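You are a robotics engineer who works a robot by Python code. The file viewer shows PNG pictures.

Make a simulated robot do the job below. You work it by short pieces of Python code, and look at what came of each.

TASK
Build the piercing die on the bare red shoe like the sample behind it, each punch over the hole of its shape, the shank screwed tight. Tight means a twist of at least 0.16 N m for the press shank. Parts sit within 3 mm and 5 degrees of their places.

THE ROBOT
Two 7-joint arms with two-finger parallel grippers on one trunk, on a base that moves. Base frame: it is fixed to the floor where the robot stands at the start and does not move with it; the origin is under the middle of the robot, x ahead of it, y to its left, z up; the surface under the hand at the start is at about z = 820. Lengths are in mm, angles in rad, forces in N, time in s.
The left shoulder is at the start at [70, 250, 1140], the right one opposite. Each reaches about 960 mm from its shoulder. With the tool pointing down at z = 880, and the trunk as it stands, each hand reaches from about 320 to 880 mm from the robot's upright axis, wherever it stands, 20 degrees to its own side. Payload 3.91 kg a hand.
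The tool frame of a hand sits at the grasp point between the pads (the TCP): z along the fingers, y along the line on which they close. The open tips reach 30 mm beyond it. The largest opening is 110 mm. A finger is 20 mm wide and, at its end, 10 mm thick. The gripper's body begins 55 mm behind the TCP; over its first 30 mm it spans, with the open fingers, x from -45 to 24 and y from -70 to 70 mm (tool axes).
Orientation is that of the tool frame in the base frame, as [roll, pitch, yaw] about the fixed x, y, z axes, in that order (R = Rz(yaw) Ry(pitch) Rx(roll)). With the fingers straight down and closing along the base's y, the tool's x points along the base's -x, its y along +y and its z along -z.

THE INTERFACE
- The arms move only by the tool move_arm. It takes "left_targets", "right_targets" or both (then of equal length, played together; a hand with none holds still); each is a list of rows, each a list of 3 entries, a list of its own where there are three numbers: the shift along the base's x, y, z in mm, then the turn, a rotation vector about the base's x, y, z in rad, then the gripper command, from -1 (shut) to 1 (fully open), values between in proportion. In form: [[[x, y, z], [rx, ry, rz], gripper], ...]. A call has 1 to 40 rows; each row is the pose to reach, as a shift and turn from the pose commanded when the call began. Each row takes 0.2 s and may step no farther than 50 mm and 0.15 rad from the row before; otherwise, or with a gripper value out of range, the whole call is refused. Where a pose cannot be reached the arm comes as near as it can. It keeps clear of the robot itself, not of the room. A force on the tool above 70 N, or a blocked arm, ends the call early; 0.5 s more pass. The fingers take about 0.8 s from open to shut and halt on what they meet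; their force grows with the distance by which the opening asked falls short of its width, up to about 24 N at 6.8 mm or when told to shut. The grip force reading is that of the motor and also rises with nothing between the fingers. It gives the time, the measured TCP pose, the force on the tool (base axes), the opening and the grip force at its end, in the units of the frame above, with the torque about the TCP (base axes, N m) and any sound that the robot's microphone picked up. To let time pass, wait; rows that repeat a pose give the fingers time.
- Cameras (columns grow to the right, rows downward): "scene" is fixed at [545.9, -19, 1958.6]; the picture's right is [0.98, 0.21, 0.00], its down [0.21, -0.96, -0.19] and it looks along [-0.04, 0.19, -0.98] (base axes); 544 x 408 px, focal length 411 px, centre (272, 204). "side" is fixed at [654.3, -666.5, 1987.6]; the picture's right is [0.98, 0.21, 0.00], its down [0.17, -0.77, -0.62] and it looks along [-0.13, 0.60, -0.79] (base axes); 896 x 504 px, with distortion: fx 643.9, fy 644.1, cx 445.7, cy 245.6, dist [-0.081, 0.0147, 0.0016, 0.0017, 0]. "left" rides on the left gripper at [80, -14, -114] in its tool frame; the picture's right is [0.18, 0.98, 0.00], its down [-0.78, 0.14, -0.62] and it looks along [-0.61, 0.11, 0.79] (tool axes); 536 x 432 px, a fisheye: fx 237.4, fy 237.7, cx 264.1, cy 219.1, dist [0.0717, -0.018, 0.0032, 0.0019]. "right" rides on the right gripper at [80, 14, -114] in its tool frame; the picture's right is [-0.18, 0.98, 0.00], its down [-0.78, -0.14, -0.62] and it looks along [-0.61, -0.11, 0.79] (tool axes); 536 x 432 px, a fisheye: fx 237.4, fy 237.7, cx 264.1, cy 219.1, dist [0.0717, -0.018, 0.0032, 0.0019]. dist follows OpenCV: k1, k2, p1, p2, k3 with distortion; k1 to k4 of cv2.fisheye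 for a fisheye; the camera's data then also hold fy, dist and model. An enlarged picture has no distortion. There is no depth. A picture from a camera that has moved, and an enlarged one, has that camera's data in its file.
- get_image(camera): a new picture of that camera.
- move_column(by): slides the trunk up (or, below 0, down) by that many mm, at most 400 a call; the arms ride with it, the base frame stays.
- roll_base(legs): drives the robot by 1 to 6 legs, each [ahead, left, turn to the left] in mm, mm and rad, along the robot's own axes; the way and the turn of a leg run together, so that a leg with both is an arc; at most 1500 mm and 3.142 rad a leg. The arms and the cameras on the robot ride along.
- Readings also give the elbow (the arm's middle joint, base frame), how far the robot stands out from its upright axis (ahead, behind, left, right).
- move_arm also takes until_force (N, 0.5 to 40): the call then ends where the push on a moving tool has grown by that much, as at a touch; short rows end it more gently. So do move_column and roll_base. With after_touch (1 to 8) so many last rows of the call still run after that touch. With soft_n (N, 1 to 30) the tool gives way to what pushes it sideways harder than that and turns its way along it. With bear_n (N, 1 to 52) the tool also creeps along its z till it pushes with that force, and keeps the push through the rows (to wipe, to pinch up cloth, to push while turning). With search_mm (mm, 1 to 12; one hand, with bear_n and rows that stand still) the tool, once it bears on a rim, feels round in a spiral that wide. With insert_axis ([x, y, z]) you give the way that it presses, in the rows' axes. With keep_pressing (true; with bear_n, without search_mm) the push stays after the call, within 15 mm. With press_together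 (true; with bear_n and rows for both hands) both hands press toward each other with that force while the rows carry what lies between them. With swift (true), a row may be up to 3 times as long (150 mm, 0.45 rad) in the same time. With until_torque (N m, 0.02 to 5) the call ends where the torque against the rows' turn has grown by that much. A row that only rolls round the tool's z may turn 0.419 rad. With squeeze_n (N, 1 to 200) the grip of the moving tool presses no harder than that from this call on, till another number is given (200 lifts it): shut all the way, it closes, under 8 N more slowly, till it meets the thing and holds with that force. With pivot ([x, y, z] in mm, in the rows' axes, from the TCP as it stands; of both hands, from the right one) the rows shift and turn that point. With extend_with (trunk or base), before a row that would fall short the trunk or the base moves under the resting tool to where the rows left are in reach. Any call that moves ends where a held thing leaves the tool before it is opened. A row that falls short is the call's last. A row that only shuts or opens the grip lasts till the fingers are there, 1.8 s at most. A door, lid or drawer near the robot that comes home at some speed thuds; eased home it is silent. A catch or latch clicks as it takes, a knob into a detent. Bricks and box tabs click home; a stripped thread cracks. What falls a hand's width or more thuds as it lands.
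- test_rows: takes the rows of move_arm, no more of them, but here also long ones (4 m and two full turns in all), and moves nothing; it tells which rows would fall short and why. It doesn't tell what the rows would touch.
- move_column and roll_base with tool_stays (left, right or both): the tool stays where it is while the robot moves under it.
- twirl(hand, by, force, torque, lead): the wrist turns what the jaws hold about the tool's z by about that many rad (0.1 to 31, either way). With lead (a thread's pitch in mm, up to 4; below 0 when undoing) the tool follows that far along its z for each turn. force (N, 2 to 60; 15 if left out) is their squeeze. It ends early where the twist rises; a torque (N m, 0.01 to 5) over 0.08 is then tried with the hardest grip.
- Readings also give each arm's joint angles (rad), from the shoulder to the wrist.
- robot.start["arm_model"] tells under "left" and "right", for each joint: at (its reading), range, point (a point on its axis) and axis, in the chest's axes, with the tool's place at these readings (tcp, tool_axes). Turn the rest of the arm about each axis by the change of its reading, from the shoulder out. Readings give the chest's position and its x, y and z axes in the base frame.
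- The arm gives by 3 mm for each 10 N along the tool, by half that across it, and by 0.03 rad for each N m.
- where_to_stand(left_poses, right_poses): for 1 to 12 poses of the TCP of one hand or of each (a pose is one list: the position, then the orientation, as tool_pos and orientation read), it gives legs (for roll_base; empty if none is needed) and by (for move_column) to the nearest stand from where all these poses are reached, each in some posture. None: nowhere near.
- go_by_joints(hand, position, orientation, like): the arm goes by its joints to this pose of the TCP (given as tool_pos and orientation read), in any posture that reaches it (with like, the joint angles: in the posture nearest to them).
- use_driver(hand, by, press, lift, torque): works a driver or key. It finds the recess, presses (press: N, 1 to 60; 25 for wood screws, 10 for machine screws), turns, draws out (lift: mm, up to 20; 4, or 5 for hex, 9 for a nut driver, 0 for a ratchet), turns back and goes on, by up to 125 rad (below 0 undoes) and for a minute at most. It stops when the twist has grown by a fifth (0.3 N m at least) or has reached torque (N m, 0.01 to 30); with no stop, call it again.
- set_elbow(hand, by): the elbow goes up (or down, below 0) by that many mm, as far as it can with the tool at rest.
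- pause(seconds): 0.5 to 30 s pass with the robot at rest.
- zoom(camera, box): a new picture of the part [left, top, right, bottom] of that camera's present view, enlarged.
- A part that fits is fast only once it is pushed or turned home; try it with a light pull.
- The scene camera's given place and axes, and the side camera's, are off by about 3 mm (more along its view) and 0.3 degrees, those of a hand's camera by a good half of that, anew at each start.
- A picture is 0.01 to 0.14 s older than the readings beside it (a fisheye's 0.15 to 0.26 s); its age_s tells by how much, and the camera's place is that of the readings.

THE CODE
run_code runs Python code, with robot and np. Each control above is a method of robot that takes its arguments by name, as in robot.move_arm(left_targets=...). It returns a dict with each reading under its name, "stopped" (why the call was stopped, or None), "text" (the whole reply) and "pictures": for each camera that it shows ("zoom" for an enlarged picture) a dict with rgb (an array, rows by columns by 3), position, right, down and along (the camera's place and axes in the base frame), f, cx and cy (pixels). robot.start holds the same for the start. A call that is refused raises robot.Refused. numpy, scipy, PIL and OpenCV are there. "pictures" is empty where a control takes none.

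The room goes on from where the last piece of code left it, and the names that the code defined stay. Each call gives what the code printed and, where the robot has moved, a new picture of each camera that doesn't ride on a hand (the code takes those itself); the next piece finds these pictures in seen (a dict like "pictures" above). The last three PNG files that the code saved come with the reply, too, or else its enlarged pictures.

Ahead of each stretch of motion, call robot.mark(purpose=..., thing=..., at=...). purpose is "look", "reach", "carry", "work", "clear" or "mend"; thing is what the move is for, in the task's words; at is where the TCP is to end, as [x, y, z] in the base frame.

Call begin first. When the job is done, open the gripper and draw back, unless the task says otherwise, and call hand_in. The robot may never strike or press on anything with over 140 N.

Request:
begin()

```text
The code runs in /workdir/runs/start0.
t: 0.0
left_tool_pos: [594.7, 346.1, 1133.0]
left_orientation: [-3.142, -0.001, -3.141]
left_wrist_force: [0.8, -0.3, -0.1]
left_torque: [0.0, 0.02, -0.01]
left_grip_width: 109.8
left_finger_force: 0.0
left_joint angles: [1.641, 0.909, -1.18, 1.621, -1.501, 2.011, -2.405]
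left_elbow: [327.3, 550.7, 1166.4]
right_tool_pos: [403.1, -130.4, 1099.5]
right_orientation: [3.141, 0.001, 3.141]
right_wrist_force: [0.3, 0.3, -0.5]
right_torque: [-0.01, -0.03, 0.0]
right_grip_width: 109.8
right_finger_force: 0.0
right_joint angles: [1.52, 0.613, -1.031, 2.215, -1.285, 1.998, -1.489]
right_elbow: [405.0, -466.4, 1134.0]
trunk travel left (down, up): [-575.0, 365.0]
robot x, y, heading: [1.4, -1.8, 0.004]
stands out: [653.0, 290.0, 637.0, 547.0]
chest position: [4.7, 0.5, 1140.0]
chest axes: [[1.0, 0.0, -0.0039], [0.0, 1.0, -0.0006], [0.0039, 0.0006, 1.0]]
at 0 s; pictures: scene, side
```

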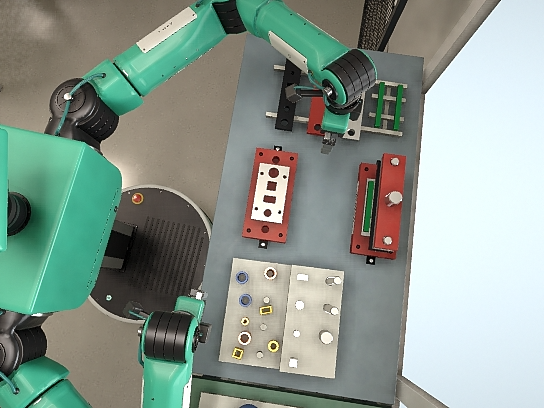

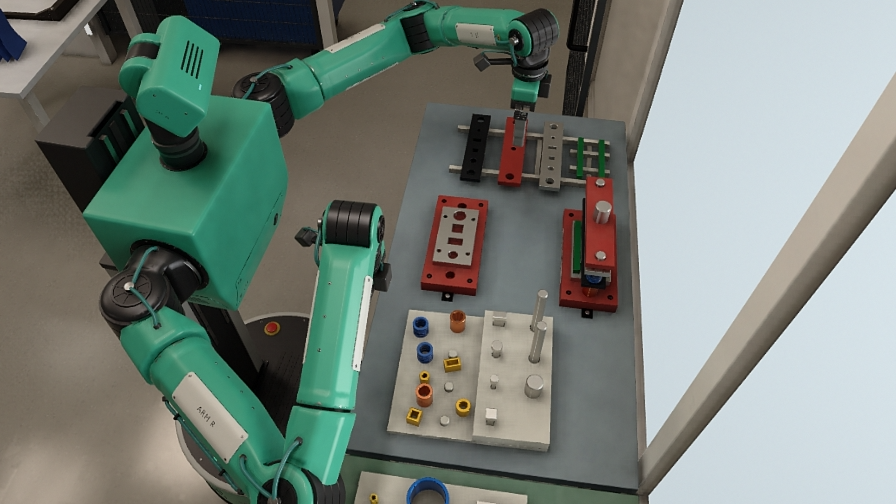

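```python
from PIL import Image
import cv2, json
def save(p,name,scale=1):
    a=p['rgb'] if isinstance(p,dict) else p
    im=Image.fromarray(np.asarray(a).astype(np.uint8))
    if scale!=1: im=im.resize((int(im.width*scale),int(im.height*scale)),Image.LANCZOS)
    im.save(name)
def Z(cam,box,name):
    r=robot.zoom(camera=cam,box=box)
    p=r['pictures']['zoom']
    save(p,name)
    return p
print(robot.start.keys())
print({k:(v if k!='rgb' else v.shape) for k,v in robot.start['pictures']['side'].items()})
z1=Z('side',[540,165,660,325],'z1.png')
z2=Z('side',[380,280,570,460],'z2.png')
z3=Z('side',[440,100,630,200],'z3.png')
print({k:(v if k!='rgb' else v.shape) for k,v in z1.items()})
print(robot.start['arm_model'])
```

```text
dict_keys(['stopped', 'text', 't', 'left_tool_pos', 'left_orientation', 'left_wrist_force', 'left_torque', 'left_grip_width', 'left_finger_force', 'left_joint angles', 'left_elbow', 'right_tool_pos', 'right_orientation', 'right_wrist_force', 'right_torque', 'right_grip_width', 'right_finger_force', 'right_joint angles', 'right_elbow', 'trunk travel left (down, up)', 'robot x, y, heading', 'stands out', 'chest position', 'chest axes', 'pictures', 'arm_model'])
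{'position': array([ 654.3, -666.5, 1987.6]), 'right': array([0.9778, 0.2095, 0.    ]), 'down': array([ 0.165 , -0.7702, -0.616 ]), 'along': array([-0.1291,  0.6024, -0.7877]), 'f': 643.9, 'cx': 445.7, 'cy': 245.6, 'fy': 644.1, 'dist': array([-0.081 ,  0.0147,  0.0016,  0.0017,  0.    ]), 'model': 'radial', 'age_s': 0.131, 'rgb': (504, 896, 3)}
{'position': array([ 654.3, -666.5, 1987.6]), 'right': array([0.9778, 0.2095, 0.    ]), 'down': array([ 0.165 , -0.7702, -0.616 ]), 'along': array([-0.1291,  0.6024, -0.7877]), 'f': 2017.1, 'cx': -38.7, 'cy': 255.2, 'age_s': 0.131, 'rgb': (506, 896, 3)}
{'left': {'at': [1.64009, 0.90897, -1.17932, 1.62124, -1.50168, 2.01149, -2.40524], 'range': [[-1.15192, 2.96706], [-0.40143, 2.56563], [-2.56563, 2.56563], [0.03491, 2.51327], [-2.86234, 2.86234], [-2.00713, 2.00713], [-3.00197, 3.00197]], 'point': [[65.6, 173.7, 0.7], [65.6, 249.3, 0.7], [139.2, 343.9, 6.2], [324.8, 553.4, 27.6], [416.7, 496.7, 79.9], [584.7, 343.9, 188.2], [585.1, 343.9, 133.2]], 'axis': [[0.0, -1.0, -0.0006], [-0.0731, -0.0006, 0.9973], [-0.6129, -0.7888, -0.0454], [0.3677, -0.2339, -0.9], [-0.6676, 0.6074, -0.4306], [0.6712, 0.7412, 0.005], [-0.0067, -0.0007, 1.0]], 'slides': [False, False, False, False, False, False, False], 'tcp': [586.0, 344.0, -1.7], 'tool_axes': [[-1.0, -0.0005, -0.0067], [-0.0005, 1.0, 0.0007], [0.0067, 0.0007, -1.0]]}, 'right': {'at': [1.51983, 0.61313, -1.03097, 2.21535, -1.28404, 1.9991, -1.48877], 'range': [[-1.15192, 2.96706], [-0.40143, 2.56563], [-2.56563, 2.56563], [0.03491, 2.51327], [-2.86234, 2.86234], [-2.00713, 2.00713], [-3.00197, 3.00197]], 'point': [[65.6, -175.1, 0.5], [65.6, -250.7, 0.4], [163.6, -319.8, -4.2], [402.7, -466.9, -5.3], [412.8, -360.3, 49.2], [393.4, -132.3, 153.7], [393.7, -132.3, 98.7]], 'axis': [[0.0, -1.0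, -0.0006], [-0.0471, 0.0006, -0.9989], [0.8169, -0.5754, -0.0389], [-0.255, -0.4209, 0.8705], [-0.0774, 0.9063, 0.4155], [-0.9966, -0.0821, -0.0067], [0.0066, 0.0007, -1.0]], 'slides': [False, False, False, False, False, False, False], 'tcp': [394.6, -132.2, -36.3], 'tool_axes': [[-1.0, -0.0002, -0.0066], [-0.0002, 1.0, 0.0007], [0.0066, 0.0007, -1.0]]}}
at 0 s; pictures: z1.png, z2.png, z3.png
```

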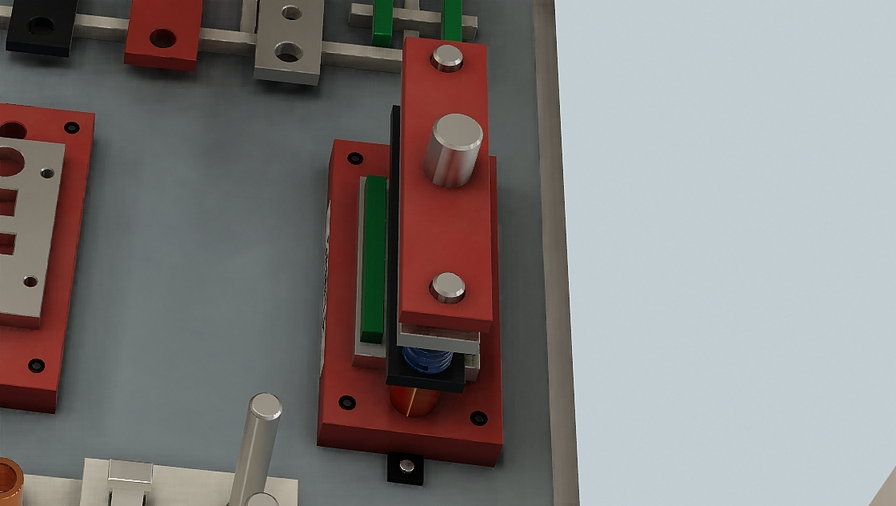

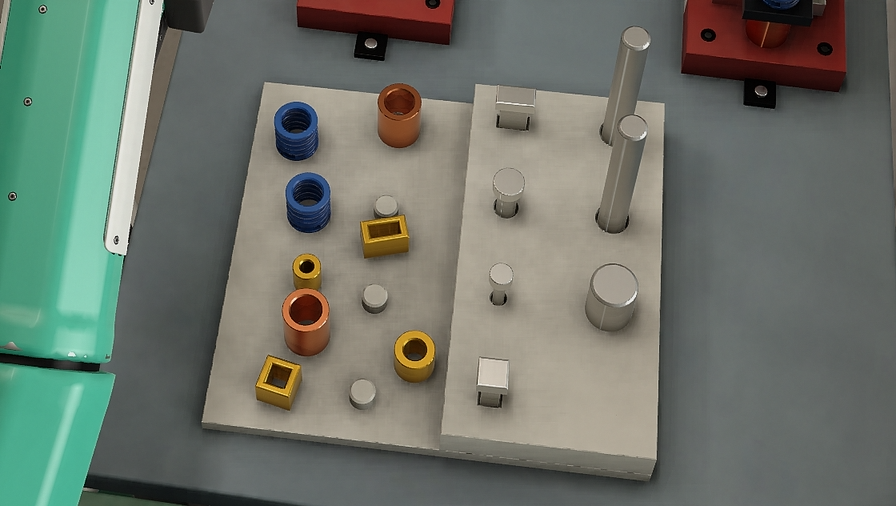

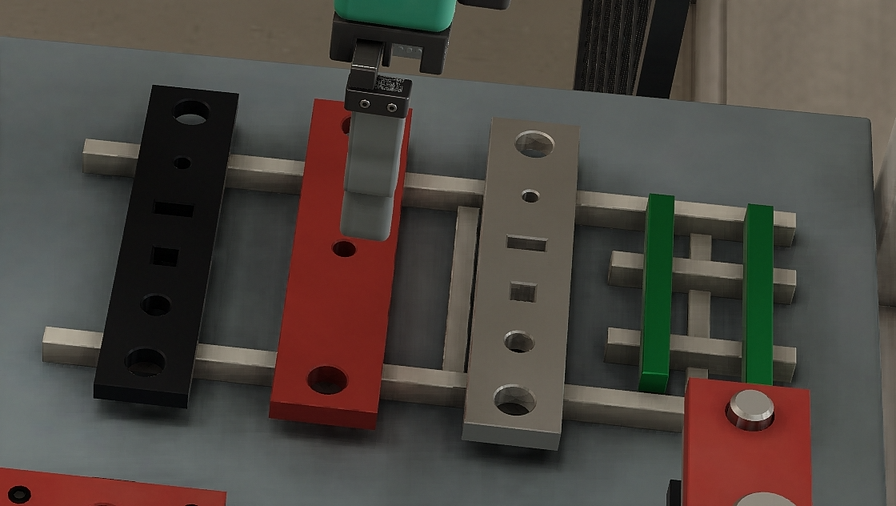

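```python
z4=Z('side',[400,185,510,305],'z1.png')
z5=Z('scene',[230,135,320,255],'z2.png')
z6=Z('scene',[335,145,425,270],'z3.png')
print({k:(v if k!='rgb' else v.shape) for k,v in z5.items()})
```

```text
{'position': array([ 545.9,  -19. , 1958.6]), 'right': array([0.9773, 0.2119, 0.    ]), 'down': array([ 0.208 , -0.9591, -0.1922]), 'along': array([-0.0407,  0.1878, -0.9814]), 'f': 1397.7, 'cx': 261.8, 'cy': 234.6, 'age_s': 0.124, 'rgb': (408, 544, 3)}
at 0 s; pictures: z1.png, z2.png, z3.png
```

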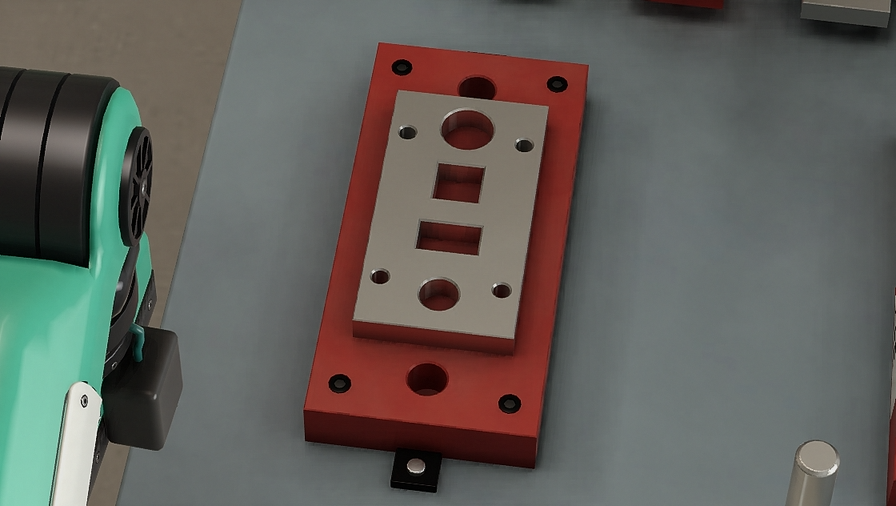

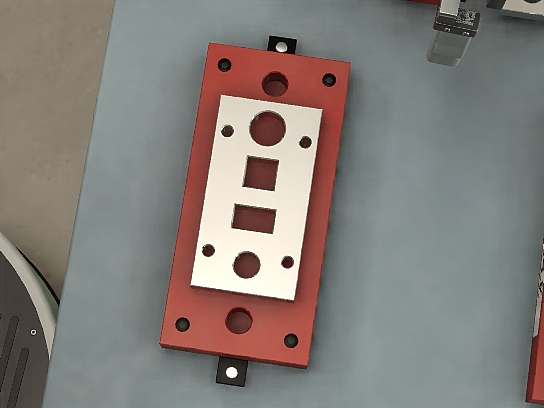

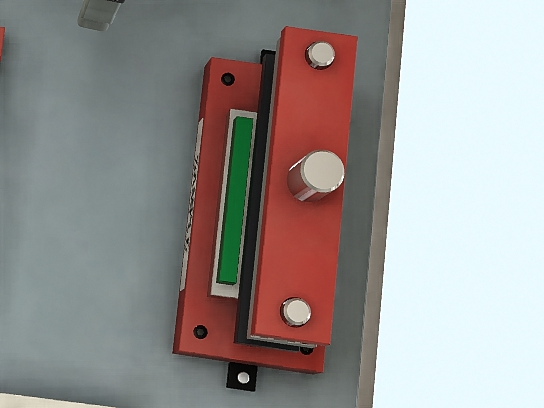

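```python
L=robot.get_image(camera='left')['pictures']['left']; save(L,'l.png',2)
R=robot.get_image(camera='right')['pictures']['right']; save(R,'r.png',2)
z7=Z('side',[555,225,635,325],'z3.png')
print({k:(v if k!='rgb' else v.shape) for k,v in L.items()})
print({k:(v if k!='rgb' else v.shape) for k,v in R.items()})
```

```text
{'position': array([ 514.4,  331.5, 1248.2]), 'right': array([-0.1797,  0.9837, -0.0021]), 'down': array([0.7767, 0.1432, 0.6135]), 'along': array([ 0.6038,  0.1086, -0.7897]), 'f': 237.4, 'cx': 264.1, 'cy': 219.1, 'fy': 237.7, 'dist': array([ 0.0717, -0.018 ,  0.0032,  0.0019]), 'model': 'fisheye', 'age_s': 0.17, 'rgb': (432, 536, 3)}
{'position': array([ 322.8, -117.3, 1213.4]), 'right': array([1.772e-01, 9.841e-01, 1.000e-04]), 'down': array([ 0.7766, -0.1399,  0.6142]), 'along': array([ 0.6045, -0.1088, -0.7891]), 'f': 237.4, 'cx': 264.1, 'cy': 219.1, 'fy': 237.7, 'dist': array([ 0.0717, -0.018 ,  0.0032,  0.0019]), 'model': 'fisheye', 'age_s': 0.18, 'rgb': (432, 536, 3)}
at 0 s; pictures: l.png, r.png, z3.png
```

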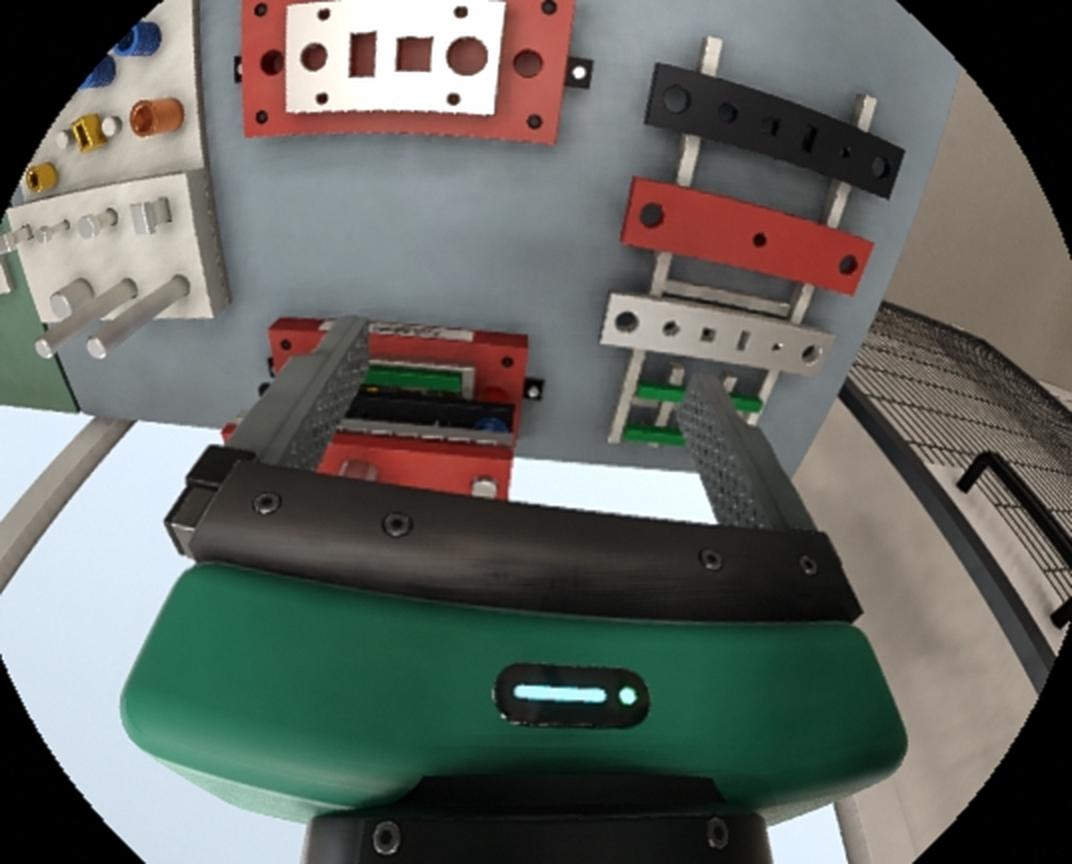

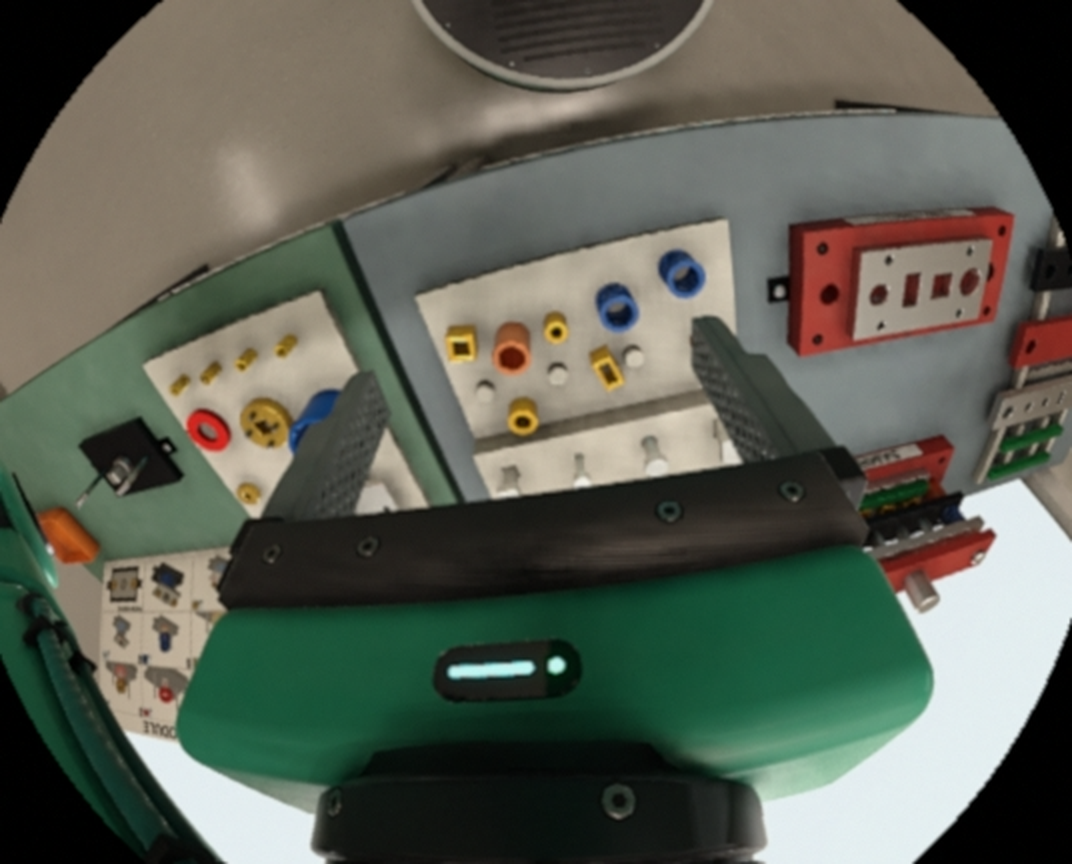

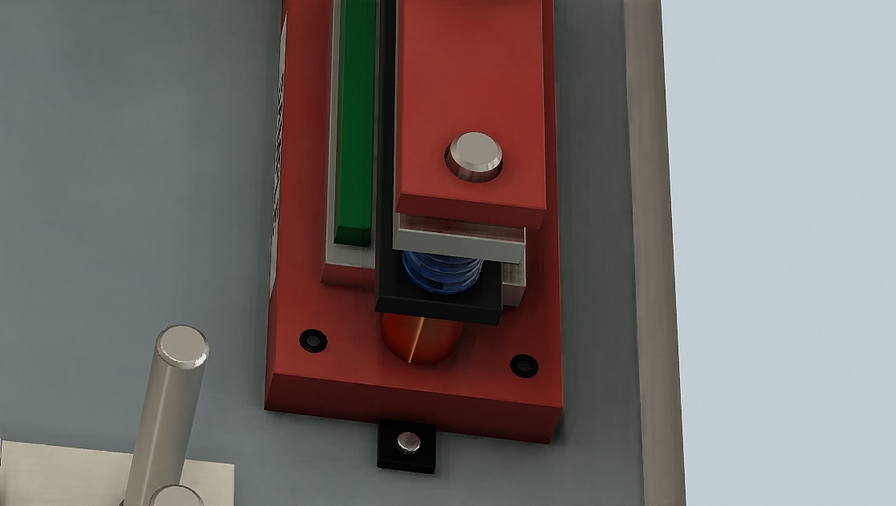

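```python
za=Z('right',[420,205,510,310],'z1.png')
zb=Z('left',[125,145,285,260],'z2.png')
zc=Z('right',[380,90,520,190],'z3.png')
```

```text
at 0 s; pictures: z1.png, z2.png, z3.png
```

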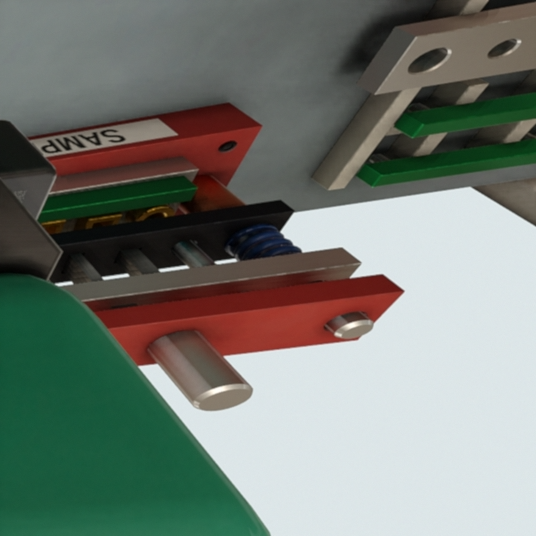

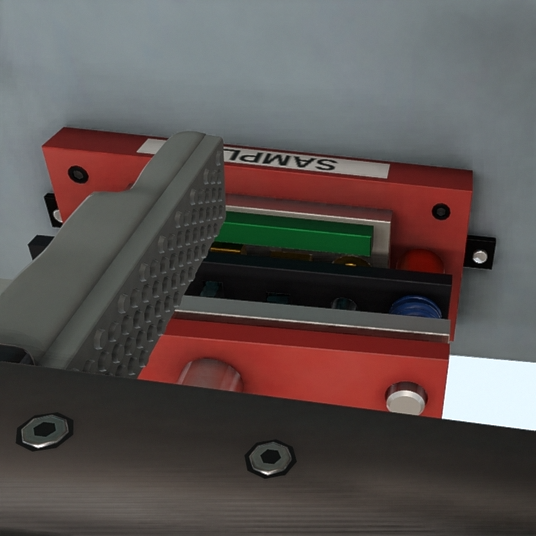

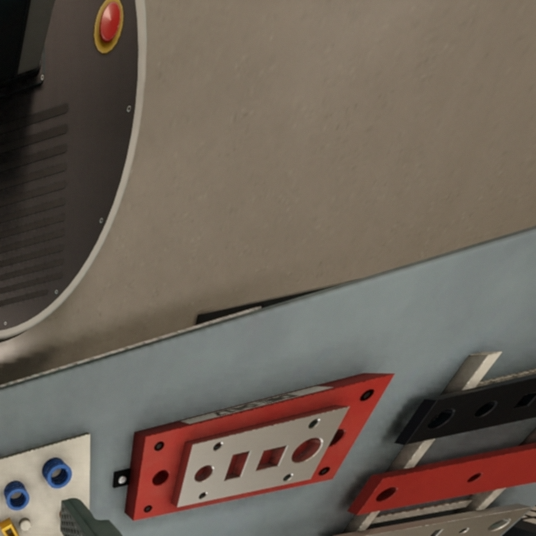

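```python
za=Z('side',[395,300,495,380],'z1.png')
zb=Z('side',[385,360,485,440],'z2.png')
zc=Z('side',[470,280,560,380],'z3.png')
```

```text
at 0 s; pictures: z1.png, z2.png, z3.png
```

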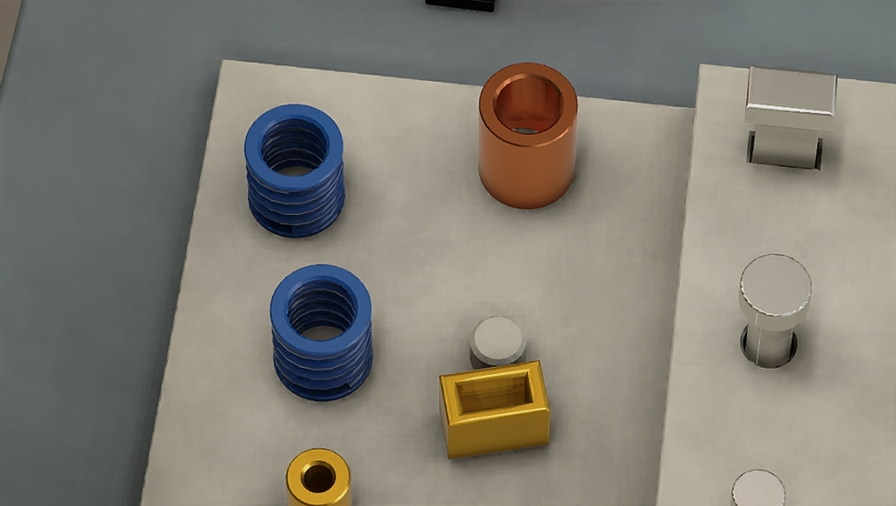

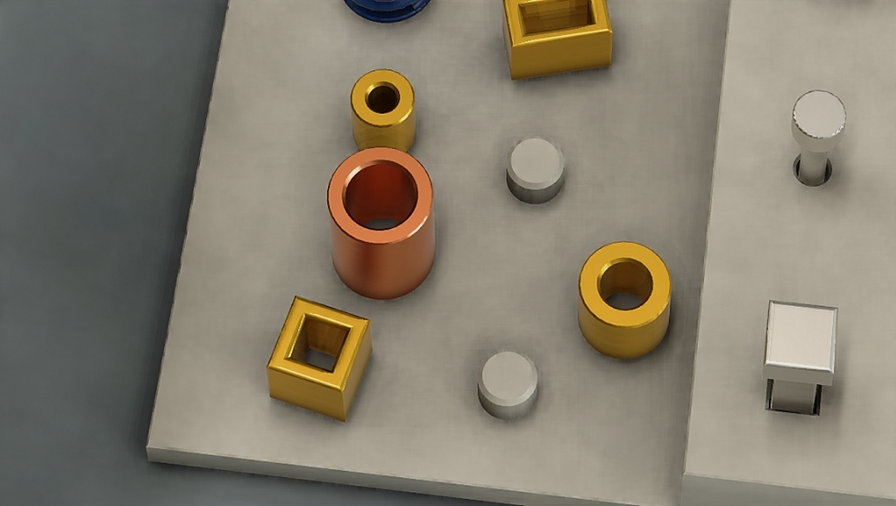

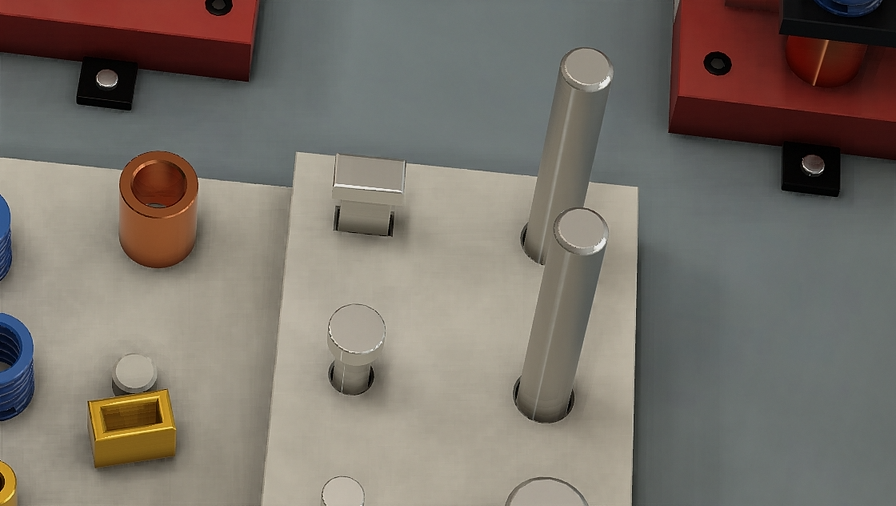

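```python
za=Z('scene',[215,252,305,372],'z1.png')
zb=Z('scene',[272,258,352,382],'z2.png')
zc=Z('right',[205,110,375,250],'z3.png')
```

```text
at 0 s; pictures: z1.png, z2.png, z3.png
```

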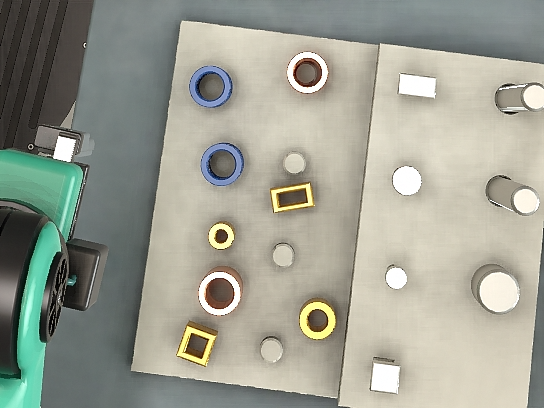

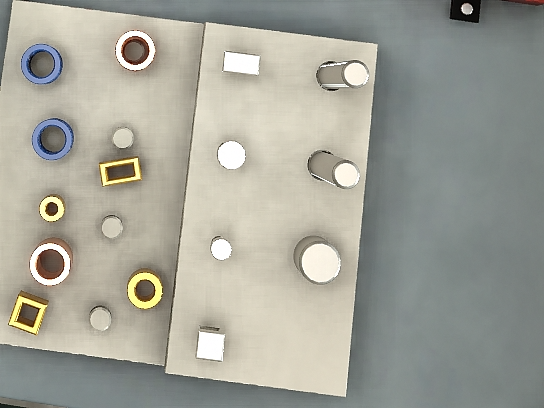

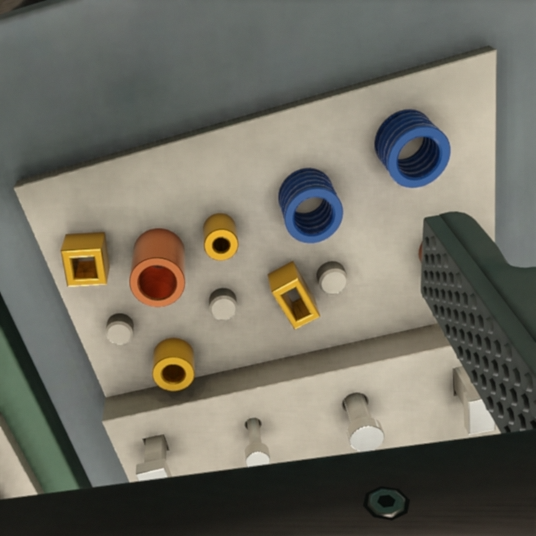

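```python
from scipy.spatial.transform import Rotation as Rot
from scipy.optimize import least_squares
from PIL import ImageDraw
def Rc(c): return np.array([c['right'],c['down'],c['along']],float)
def proj(c,P):
    P=np.asarray(P,float); q=(P-np.asarray(c['position'],float))@Rc(c).T
    x=q[...,0]/q[...,2]; y=q[...,1]/q[...,2]
    m=c.get('model'); fy=c.get('fy',c['f'])
    if m=='fisheye':
        rr=np.hypot(q[...,0],q[...,1])+1e-12; th=np.arctan2(rr,q[...,2]); k=c['dist']
        td=th*(1+k[0]*th**2+k[1]*th**4+k[2]*th**6+k[3]*th**8)
        x=q[...,0]/rr*td; y=q[...,1]/rr*td
    elif m=='radial':
        k1,k2,p1,p2,k3=c['dist']; r2=x*x+y*y; s=1+k1*r2+k2*r2**2+k3*r2**3
        x,y=x*s+2*p1*x*y+p2*(r2+2*x*x), y*s+p1*(r2+2*y*y)+2*p2*x*y
    return np.stack([c['f']*x+c['cx'],fy*y+c['cy']],-1)
def ray(c,uv):
    u,v=uv; fy=c.get('fy',c['f']); x=(u-c['cx'])/c['f']; y=(v-c['cy'])/fy; m=c.get('model')
    if m=='fisheye':
        td=np.hypot(x,y)+1e-12; th=td; k=c['dist']
        for i in range(30): th=td/(1+k[0]*th**2+k[1]*th**4+k[2]*th**6+k[3]*th**8)
        d=np.array([x/td*np.sin(th),y/td*np.sin(th),np.cos(th)])
    elif m=='radial':
        K=np.eye(3); p=cv2.undistortPoints(np.array([[[x,y]]]),K,np.asarray(c['dist']))[0,0]; d=np.array([p[0],p[1],1])
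    else: d=np.array([x,y,1.])
    d=d@Rc(c); return d/np.linalg.norm(d)
def onz(c,uv,z):
    d=ray(c,uv); o=np.asarray(c['position'],float); return o+d*(z-o[2])/d[2]
def tri(obs):
    A=np.zeros((3,3)); b=np.zeros(3)
    for c,uv in obs:
        d=ray(c,uv); M=np.eye(3)-np.outer(d,d); A+=M; b+=M@np.asarray(c['position'],float)
    p=np.linalg.solve(A,b)
    res=[np.linalg.norm(np.cross(p-c['position'],ray(c,uv))) for c,uv in obs]
    return p,np.round(res,2)
def mosaic(cam,box,k=6):
    # sharp pinhole picture of the box, stitched of zooms
    W,H={'side':(896,504),'scene':(544,408)}[cam]
    tw,th=W/k,H/k
    tiles=[]
    nx=int(np.ceil((box[2]-box[0])/(tw*0.9))); ny=int(np.ceil((box[3]-box[1])/(th*0.9)))
    for x in (np.linspace(box[0],box[2]-tw,nx) if nx>1 else [(box[0]+box[2]-tw)/2]):
        for y in (np.linspace(box[1],box[3]-th,ny) if ny>1 else [(box[1]+box[3]-th)/2]):
            tiles.append(robot.zoom(camera=cam,box=[float(x),float(y),float(x+tw),float(y+th)])['pictures']['zoom'])
    t0=tiles[0]; f=float(np.mean([t['f'] for t in tiles]))
    ex=[]
    for t in tiles:
        h,w=t['rgb'].shape[:2]
        ex.append([-t['cx']/t['f']*f,-t['cy']/t['f']*f,(w-t['cx'])/t['f']*f,(h-t['cy'])/t['f']*f])
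    ex=np.array(ex); x0,y0=np.floor(ex[:,:2].min(0)); x1,y1=np.ceil(ex[:,2:].max(0))
    acc=np.zeros((int(y1-y0),int(x1-x0),3),np.float32); ws=np.zeros(acc.shape[:2],np.float32)
    for t in tiles:
        s=f/t['f']; M=np.array([[s,0,-t['cx']*s-x0],[0,s,-t['cy']*s-y0]])
        h,w=t['rgb'].shape[:2]
        wt=np.minimum.outer(np.minimum(np.arange(h),np.arange(h)[::-1]),np.minimum(np.arange(w),np.arange(w)[::-1])).astype(np.float32)
        wt=cv2.warpAffine(wt,M,acc.shape[1::-1])
        acc+=cv2.warpAffine(t['rgb'].astype(np.float32),M,acc.shape[1::-1],flags=cv2.INTER_CUBIC,borderMode=cv2.BORDER_REPLICATE)*wt[...,None]; ws+=wt
    c={k_:t0[k_] for k_ in ('position','right','down','along')}
    c.update(f=f,cx=-x0,cy=-y0,rgb=np.clip(acc/np.maximum(ws,1e-3)[...,None],0,255).astype(np.uint8))
    return c
SC0=mosaic('scene',[210,50,420,385]); SI0=mosaic('side',[380,100,630,460])
print(SC0['rgb'].shape,SI0['rgb'].shape,SC0['f'],SI0['f'],SC0['cx'],SC0['cy'],SI0['cx'],SI0['cy'])
save(SC0,'sc0.png'); save(SI0,'si0.png')
```

```text
(2010, 1260, 3) (2167, 1512, 3) 2465.8999999999996 3827.1799999999994 372.0 924.0 398.0 876.0
at 0 s; pictures: none, as the robot has not moved
```

```python
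def ortho(c,z,xr,yr,res=0.25,grid=10,lab=True):
    # picture: right = +x, up = +y
    xs=np.arange(xr[0],xr[1],res); ys=np.arange(yr[1],yr[0],-res)
    X,Y=np.meshgrid(xs,ys); uv=proj(c,np.stack([X,Y,np.full_like(X,z)],-1)).astype(np.float32)
    im=cv2.remap(np.asarray(c['rgb']),uv[...,0],uv[...,1],cv2.INTER_CUBIC)
    if grid:
        ov=im.copy()
        for x in np.arange(np.ceil(xr[0]/grid)*grid,xr[1],grid):
            u=int(round((x-xr[0])/res)); cv2.line(ov,(u,0),(u,im.shape[0]),(0,255,255),1)
        for y in np.arange(np.ceil(yr[0]/grid)*grid,yr[1],grid):
            v=int(round((yr[1]-y)/res)); cv2.line(ov,(0,v),(im.shape[1],v),(0,255,255),1)
        im=cv2.addWeighted(ov,0.3,im,0.7,0)
        if lab:
            for x in np.arange(np.ceil(xr[0]/grid)*grid,xr[1],grid):
                u=int(round((x-xr[0])/res)); cv2.putText(im,str(int(x)),(u-12,12),0,0.38,(255,255,0),1)
            for y in np.arange(np.ceil(yr[0]/grid)*grid,yr[1],grid):
                v=int(round((yr[1]-y)/res)); cv2.putText(im,str(int(y)),(0,v+4),0,0.38,(255,255,0),1)
    return im
save(ortho(SC0,820,(380,950),(-330,650),0.8,50),'a.png')
save(ortho(SI0,820,(380,950),(-330,650),0.8,50),'b.png')
```

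```text
at 0 s; pictures: a.png, b.png
```

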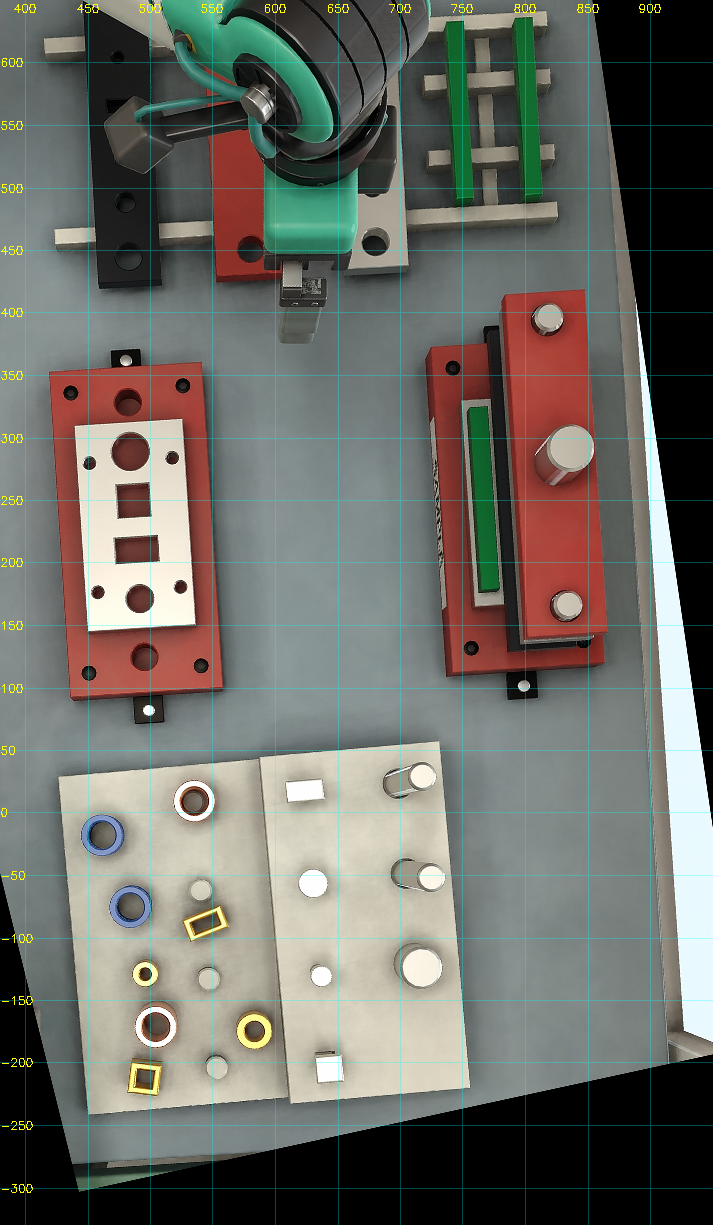

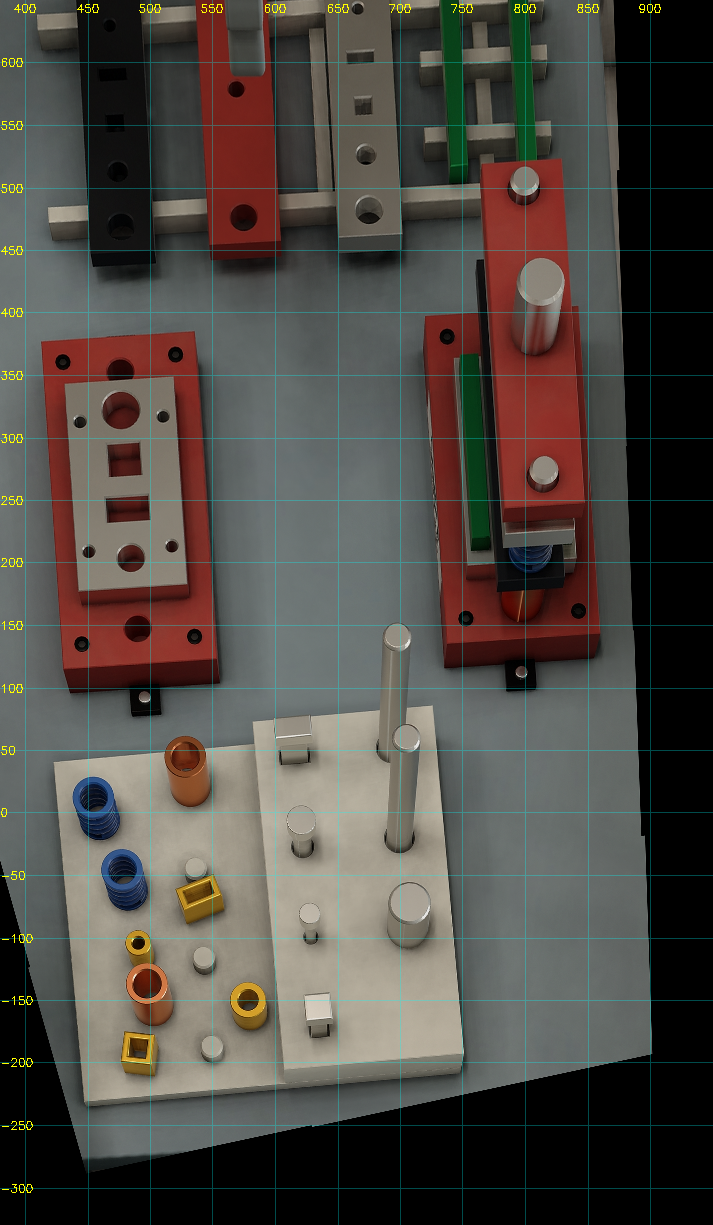

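```python
def info(p): return {k:(np.round(v,4) if k!='rgb' else v.shape) for k,v in p.items() if k!='model'}
p=robot.zoom(camera='left',box=[150,0,240,72])['pictures']['zoom']; print(info(p))
p=robot.zoom(camera='left',box=[150,100,240,190])['pictures']['zoom']; print(info(p))
p=robot.zoom(camera='left',box=[150,100,210,160])['pictures']['zoom']; print(info(p))
save(ortho(SC0,866,(410,570),(70,370),0.25,10),'a.png')
save(ortho(SI0,866,(410,570),(70,370),0.25,10),'b.png')
```

```text
{'position': array([ 514.4,  331.5, 1248.2]), 'right': array([-0.1797,  0.9837, -0.0021]), 'down': array([0.7767, 0.1432, 0.6135]), 'along': array([ 0.6038,  0.1086, -0.7897]), 'f': np.float64(838.5), 'cx': np.float64(606.5), 'cy': np.float64(1116.8), 'age_s': np.float64(0.17), 'rgb': (536, 536, 3)}
{'position': array([ 514.4,  331.5, 1248.2]), 'right': array([-0.1797,  0.9837, -0.0021]), 'down': array([0.7767, 0.1432, 0.6135]), 'along': array([ 0.6038,  0.1086, -0.7897]), 'f': np.float64(1180.2), 'cx': np.float64(654.7), 'cy': np.float64(681.2), 'age_s': np.float64(0.17), 'rgb': (536, 536, 3)}
{'position': array([ 514.4,  331.5, 1248.2]), 'right': array([-0.1797,  0.9837, -0.0021]), 'down': array([0.7767, 0.1432, 0.6135]), 'along': array([ 0.6038,  0.1086, -0.7897]), 'f': np.float64(1668.9), 'cx': np.float64(926.0), 'cy': np.float64(963.4), 'age_s': np.float64(0.17), 'rgb': (536, 536, 3)}
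at 0 s; pictures: a.png, b.png
```

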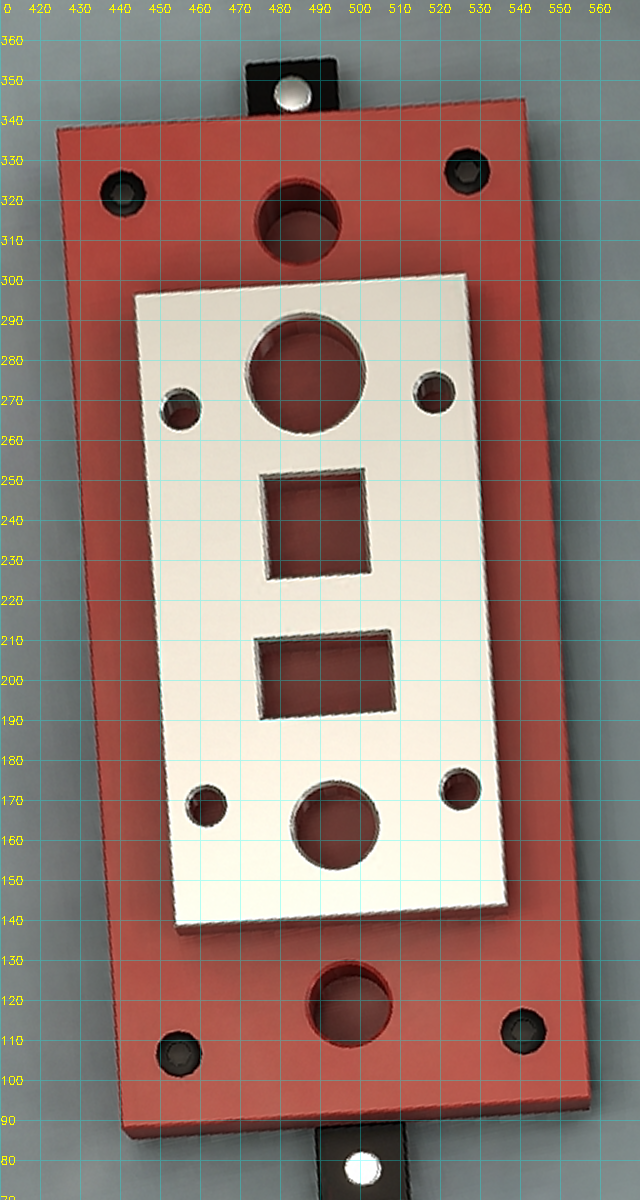

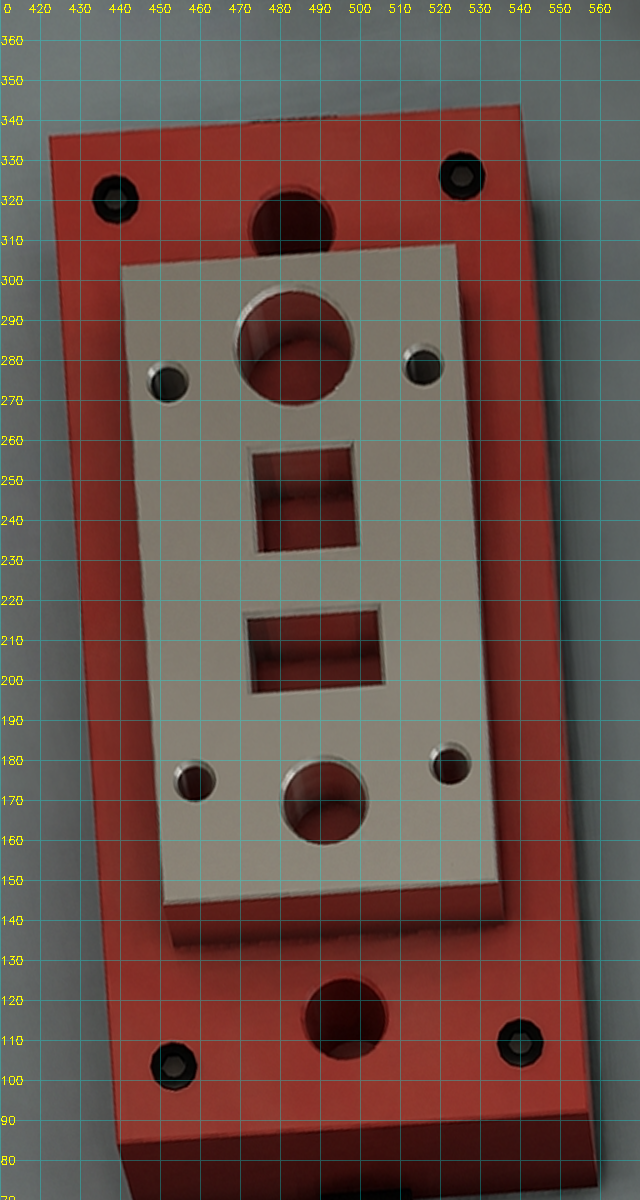

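```python
import time
def hview(cam,box=None,pts=None,k=6,step=70,size=88,margin=8):
    raw=robot.get_image(camera=cam)['pictures'][cam]
    if pts is not None:
        uv=proj(raw,np.array(pts,float)); box=[uv[:,0].min()-margin,uv[:,1].min()-margin,uv[:,0].max()+margin,uv[:,1].max()+margin]
    box=[max(0,box[0]),max(0,box[1]),min(536,box[2]),min(432,box[3])]
    c={k_:raw[k_] for k_ in ('position','right','down','along','dist','model')}
    c.update(f=raw['f']*k,fy=raw['fy']*k,cx=(raw['cx']-box[0])*k,cy=(raw['cy']-box[1])*k,cam=cam)
    W=int((box[2]-box[0])*k); H=int((box[3]-box[1])*k)
    U,V=np.meshgrid(np.arange(W,dtype=np.float32),np.arange(H,dtype=np.float32))
    x=(U-c['cx'])/c['f']; y=(V-c['cy'])/c['fy']; td=np.hypot(x,y)+1e-9; th=td.copy(); kk=raw['dist']
    for i in range(8): th=td/(1+kk[0]*th**2+kk[1]*th**4+kk[2]*th**6+kk[3]*th**8)
    th=np.minimum(th,1.5); X=(x/td*np.tan(th)).astype(np.float32); Y=(y/td*np.tan(th)).astype(np.float32)
    acc=cv2.remap(raw['rgb'],U/k+np.float32(box[0]),V/k+np.float32(box[1]),cv2.INTER_CUBIC).astype(np.float32)*1e-3; ws=np.full((H,W),1e-3,np.float32)
    nx=max(1,int(np.ceil((box[2]-box[0]-size)/step))+1); ny=max(1,int(np.ceil((box[3]-box[1]-size)/step))+1)
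    for x0 in (np.linspace(box[0],box[2]-size,nx) if nx>1 else [(box[0]+box[2]-size)/2]):
        for y0 in (np.linspace(box[1],box[3]-size,ny) if ny>1 else [(box[1]+box[3]-size)/2]):
            x0=min(max(x0,0),536-size); y0=min(max(y0,0),432-size)
            try: t=robot.zoom(camera=cam,box=[float(x0),float(y0),float(x0+size),float(y0+size)])['pictures']['zoom']
            except robot.Refused as e: continue
            h,w=t['rgb'].shape[:2]
            mu=(X*t['f']+t['cx']).astype(np.float32); mv=(Y*t['f']+t['cy']).astype(np.float32)
            wt=np.clip(np.minimum(np.minimum(mu,w-1-mu),np.minimum(mv,h-1-mv)),0,40)*(t['f']/1400.)**4
            acc+=cv2.remap(t['rgb'],mu,mv,cv2.INTER_CUBIC).astype(np.float32)*wt[...,None]; ws+=wt
    c['rgb']=np.clip(acc/ws[...,None],0,255).astype(np.uint8)
    return c
t=time.time()
L0=hview('left',[0,0,470,250],step=45,size=64); print(time.time()-t)
R0=hview('right',[200,90,536,310],step=45,size=64); print(time.time()-t)
save(L0,'a.png',0.6); save(R0,'b.png',0.7)
```

```text
163.6512053012848
242.59333753585815
at 0 s; pictures: a.png, b.png
```

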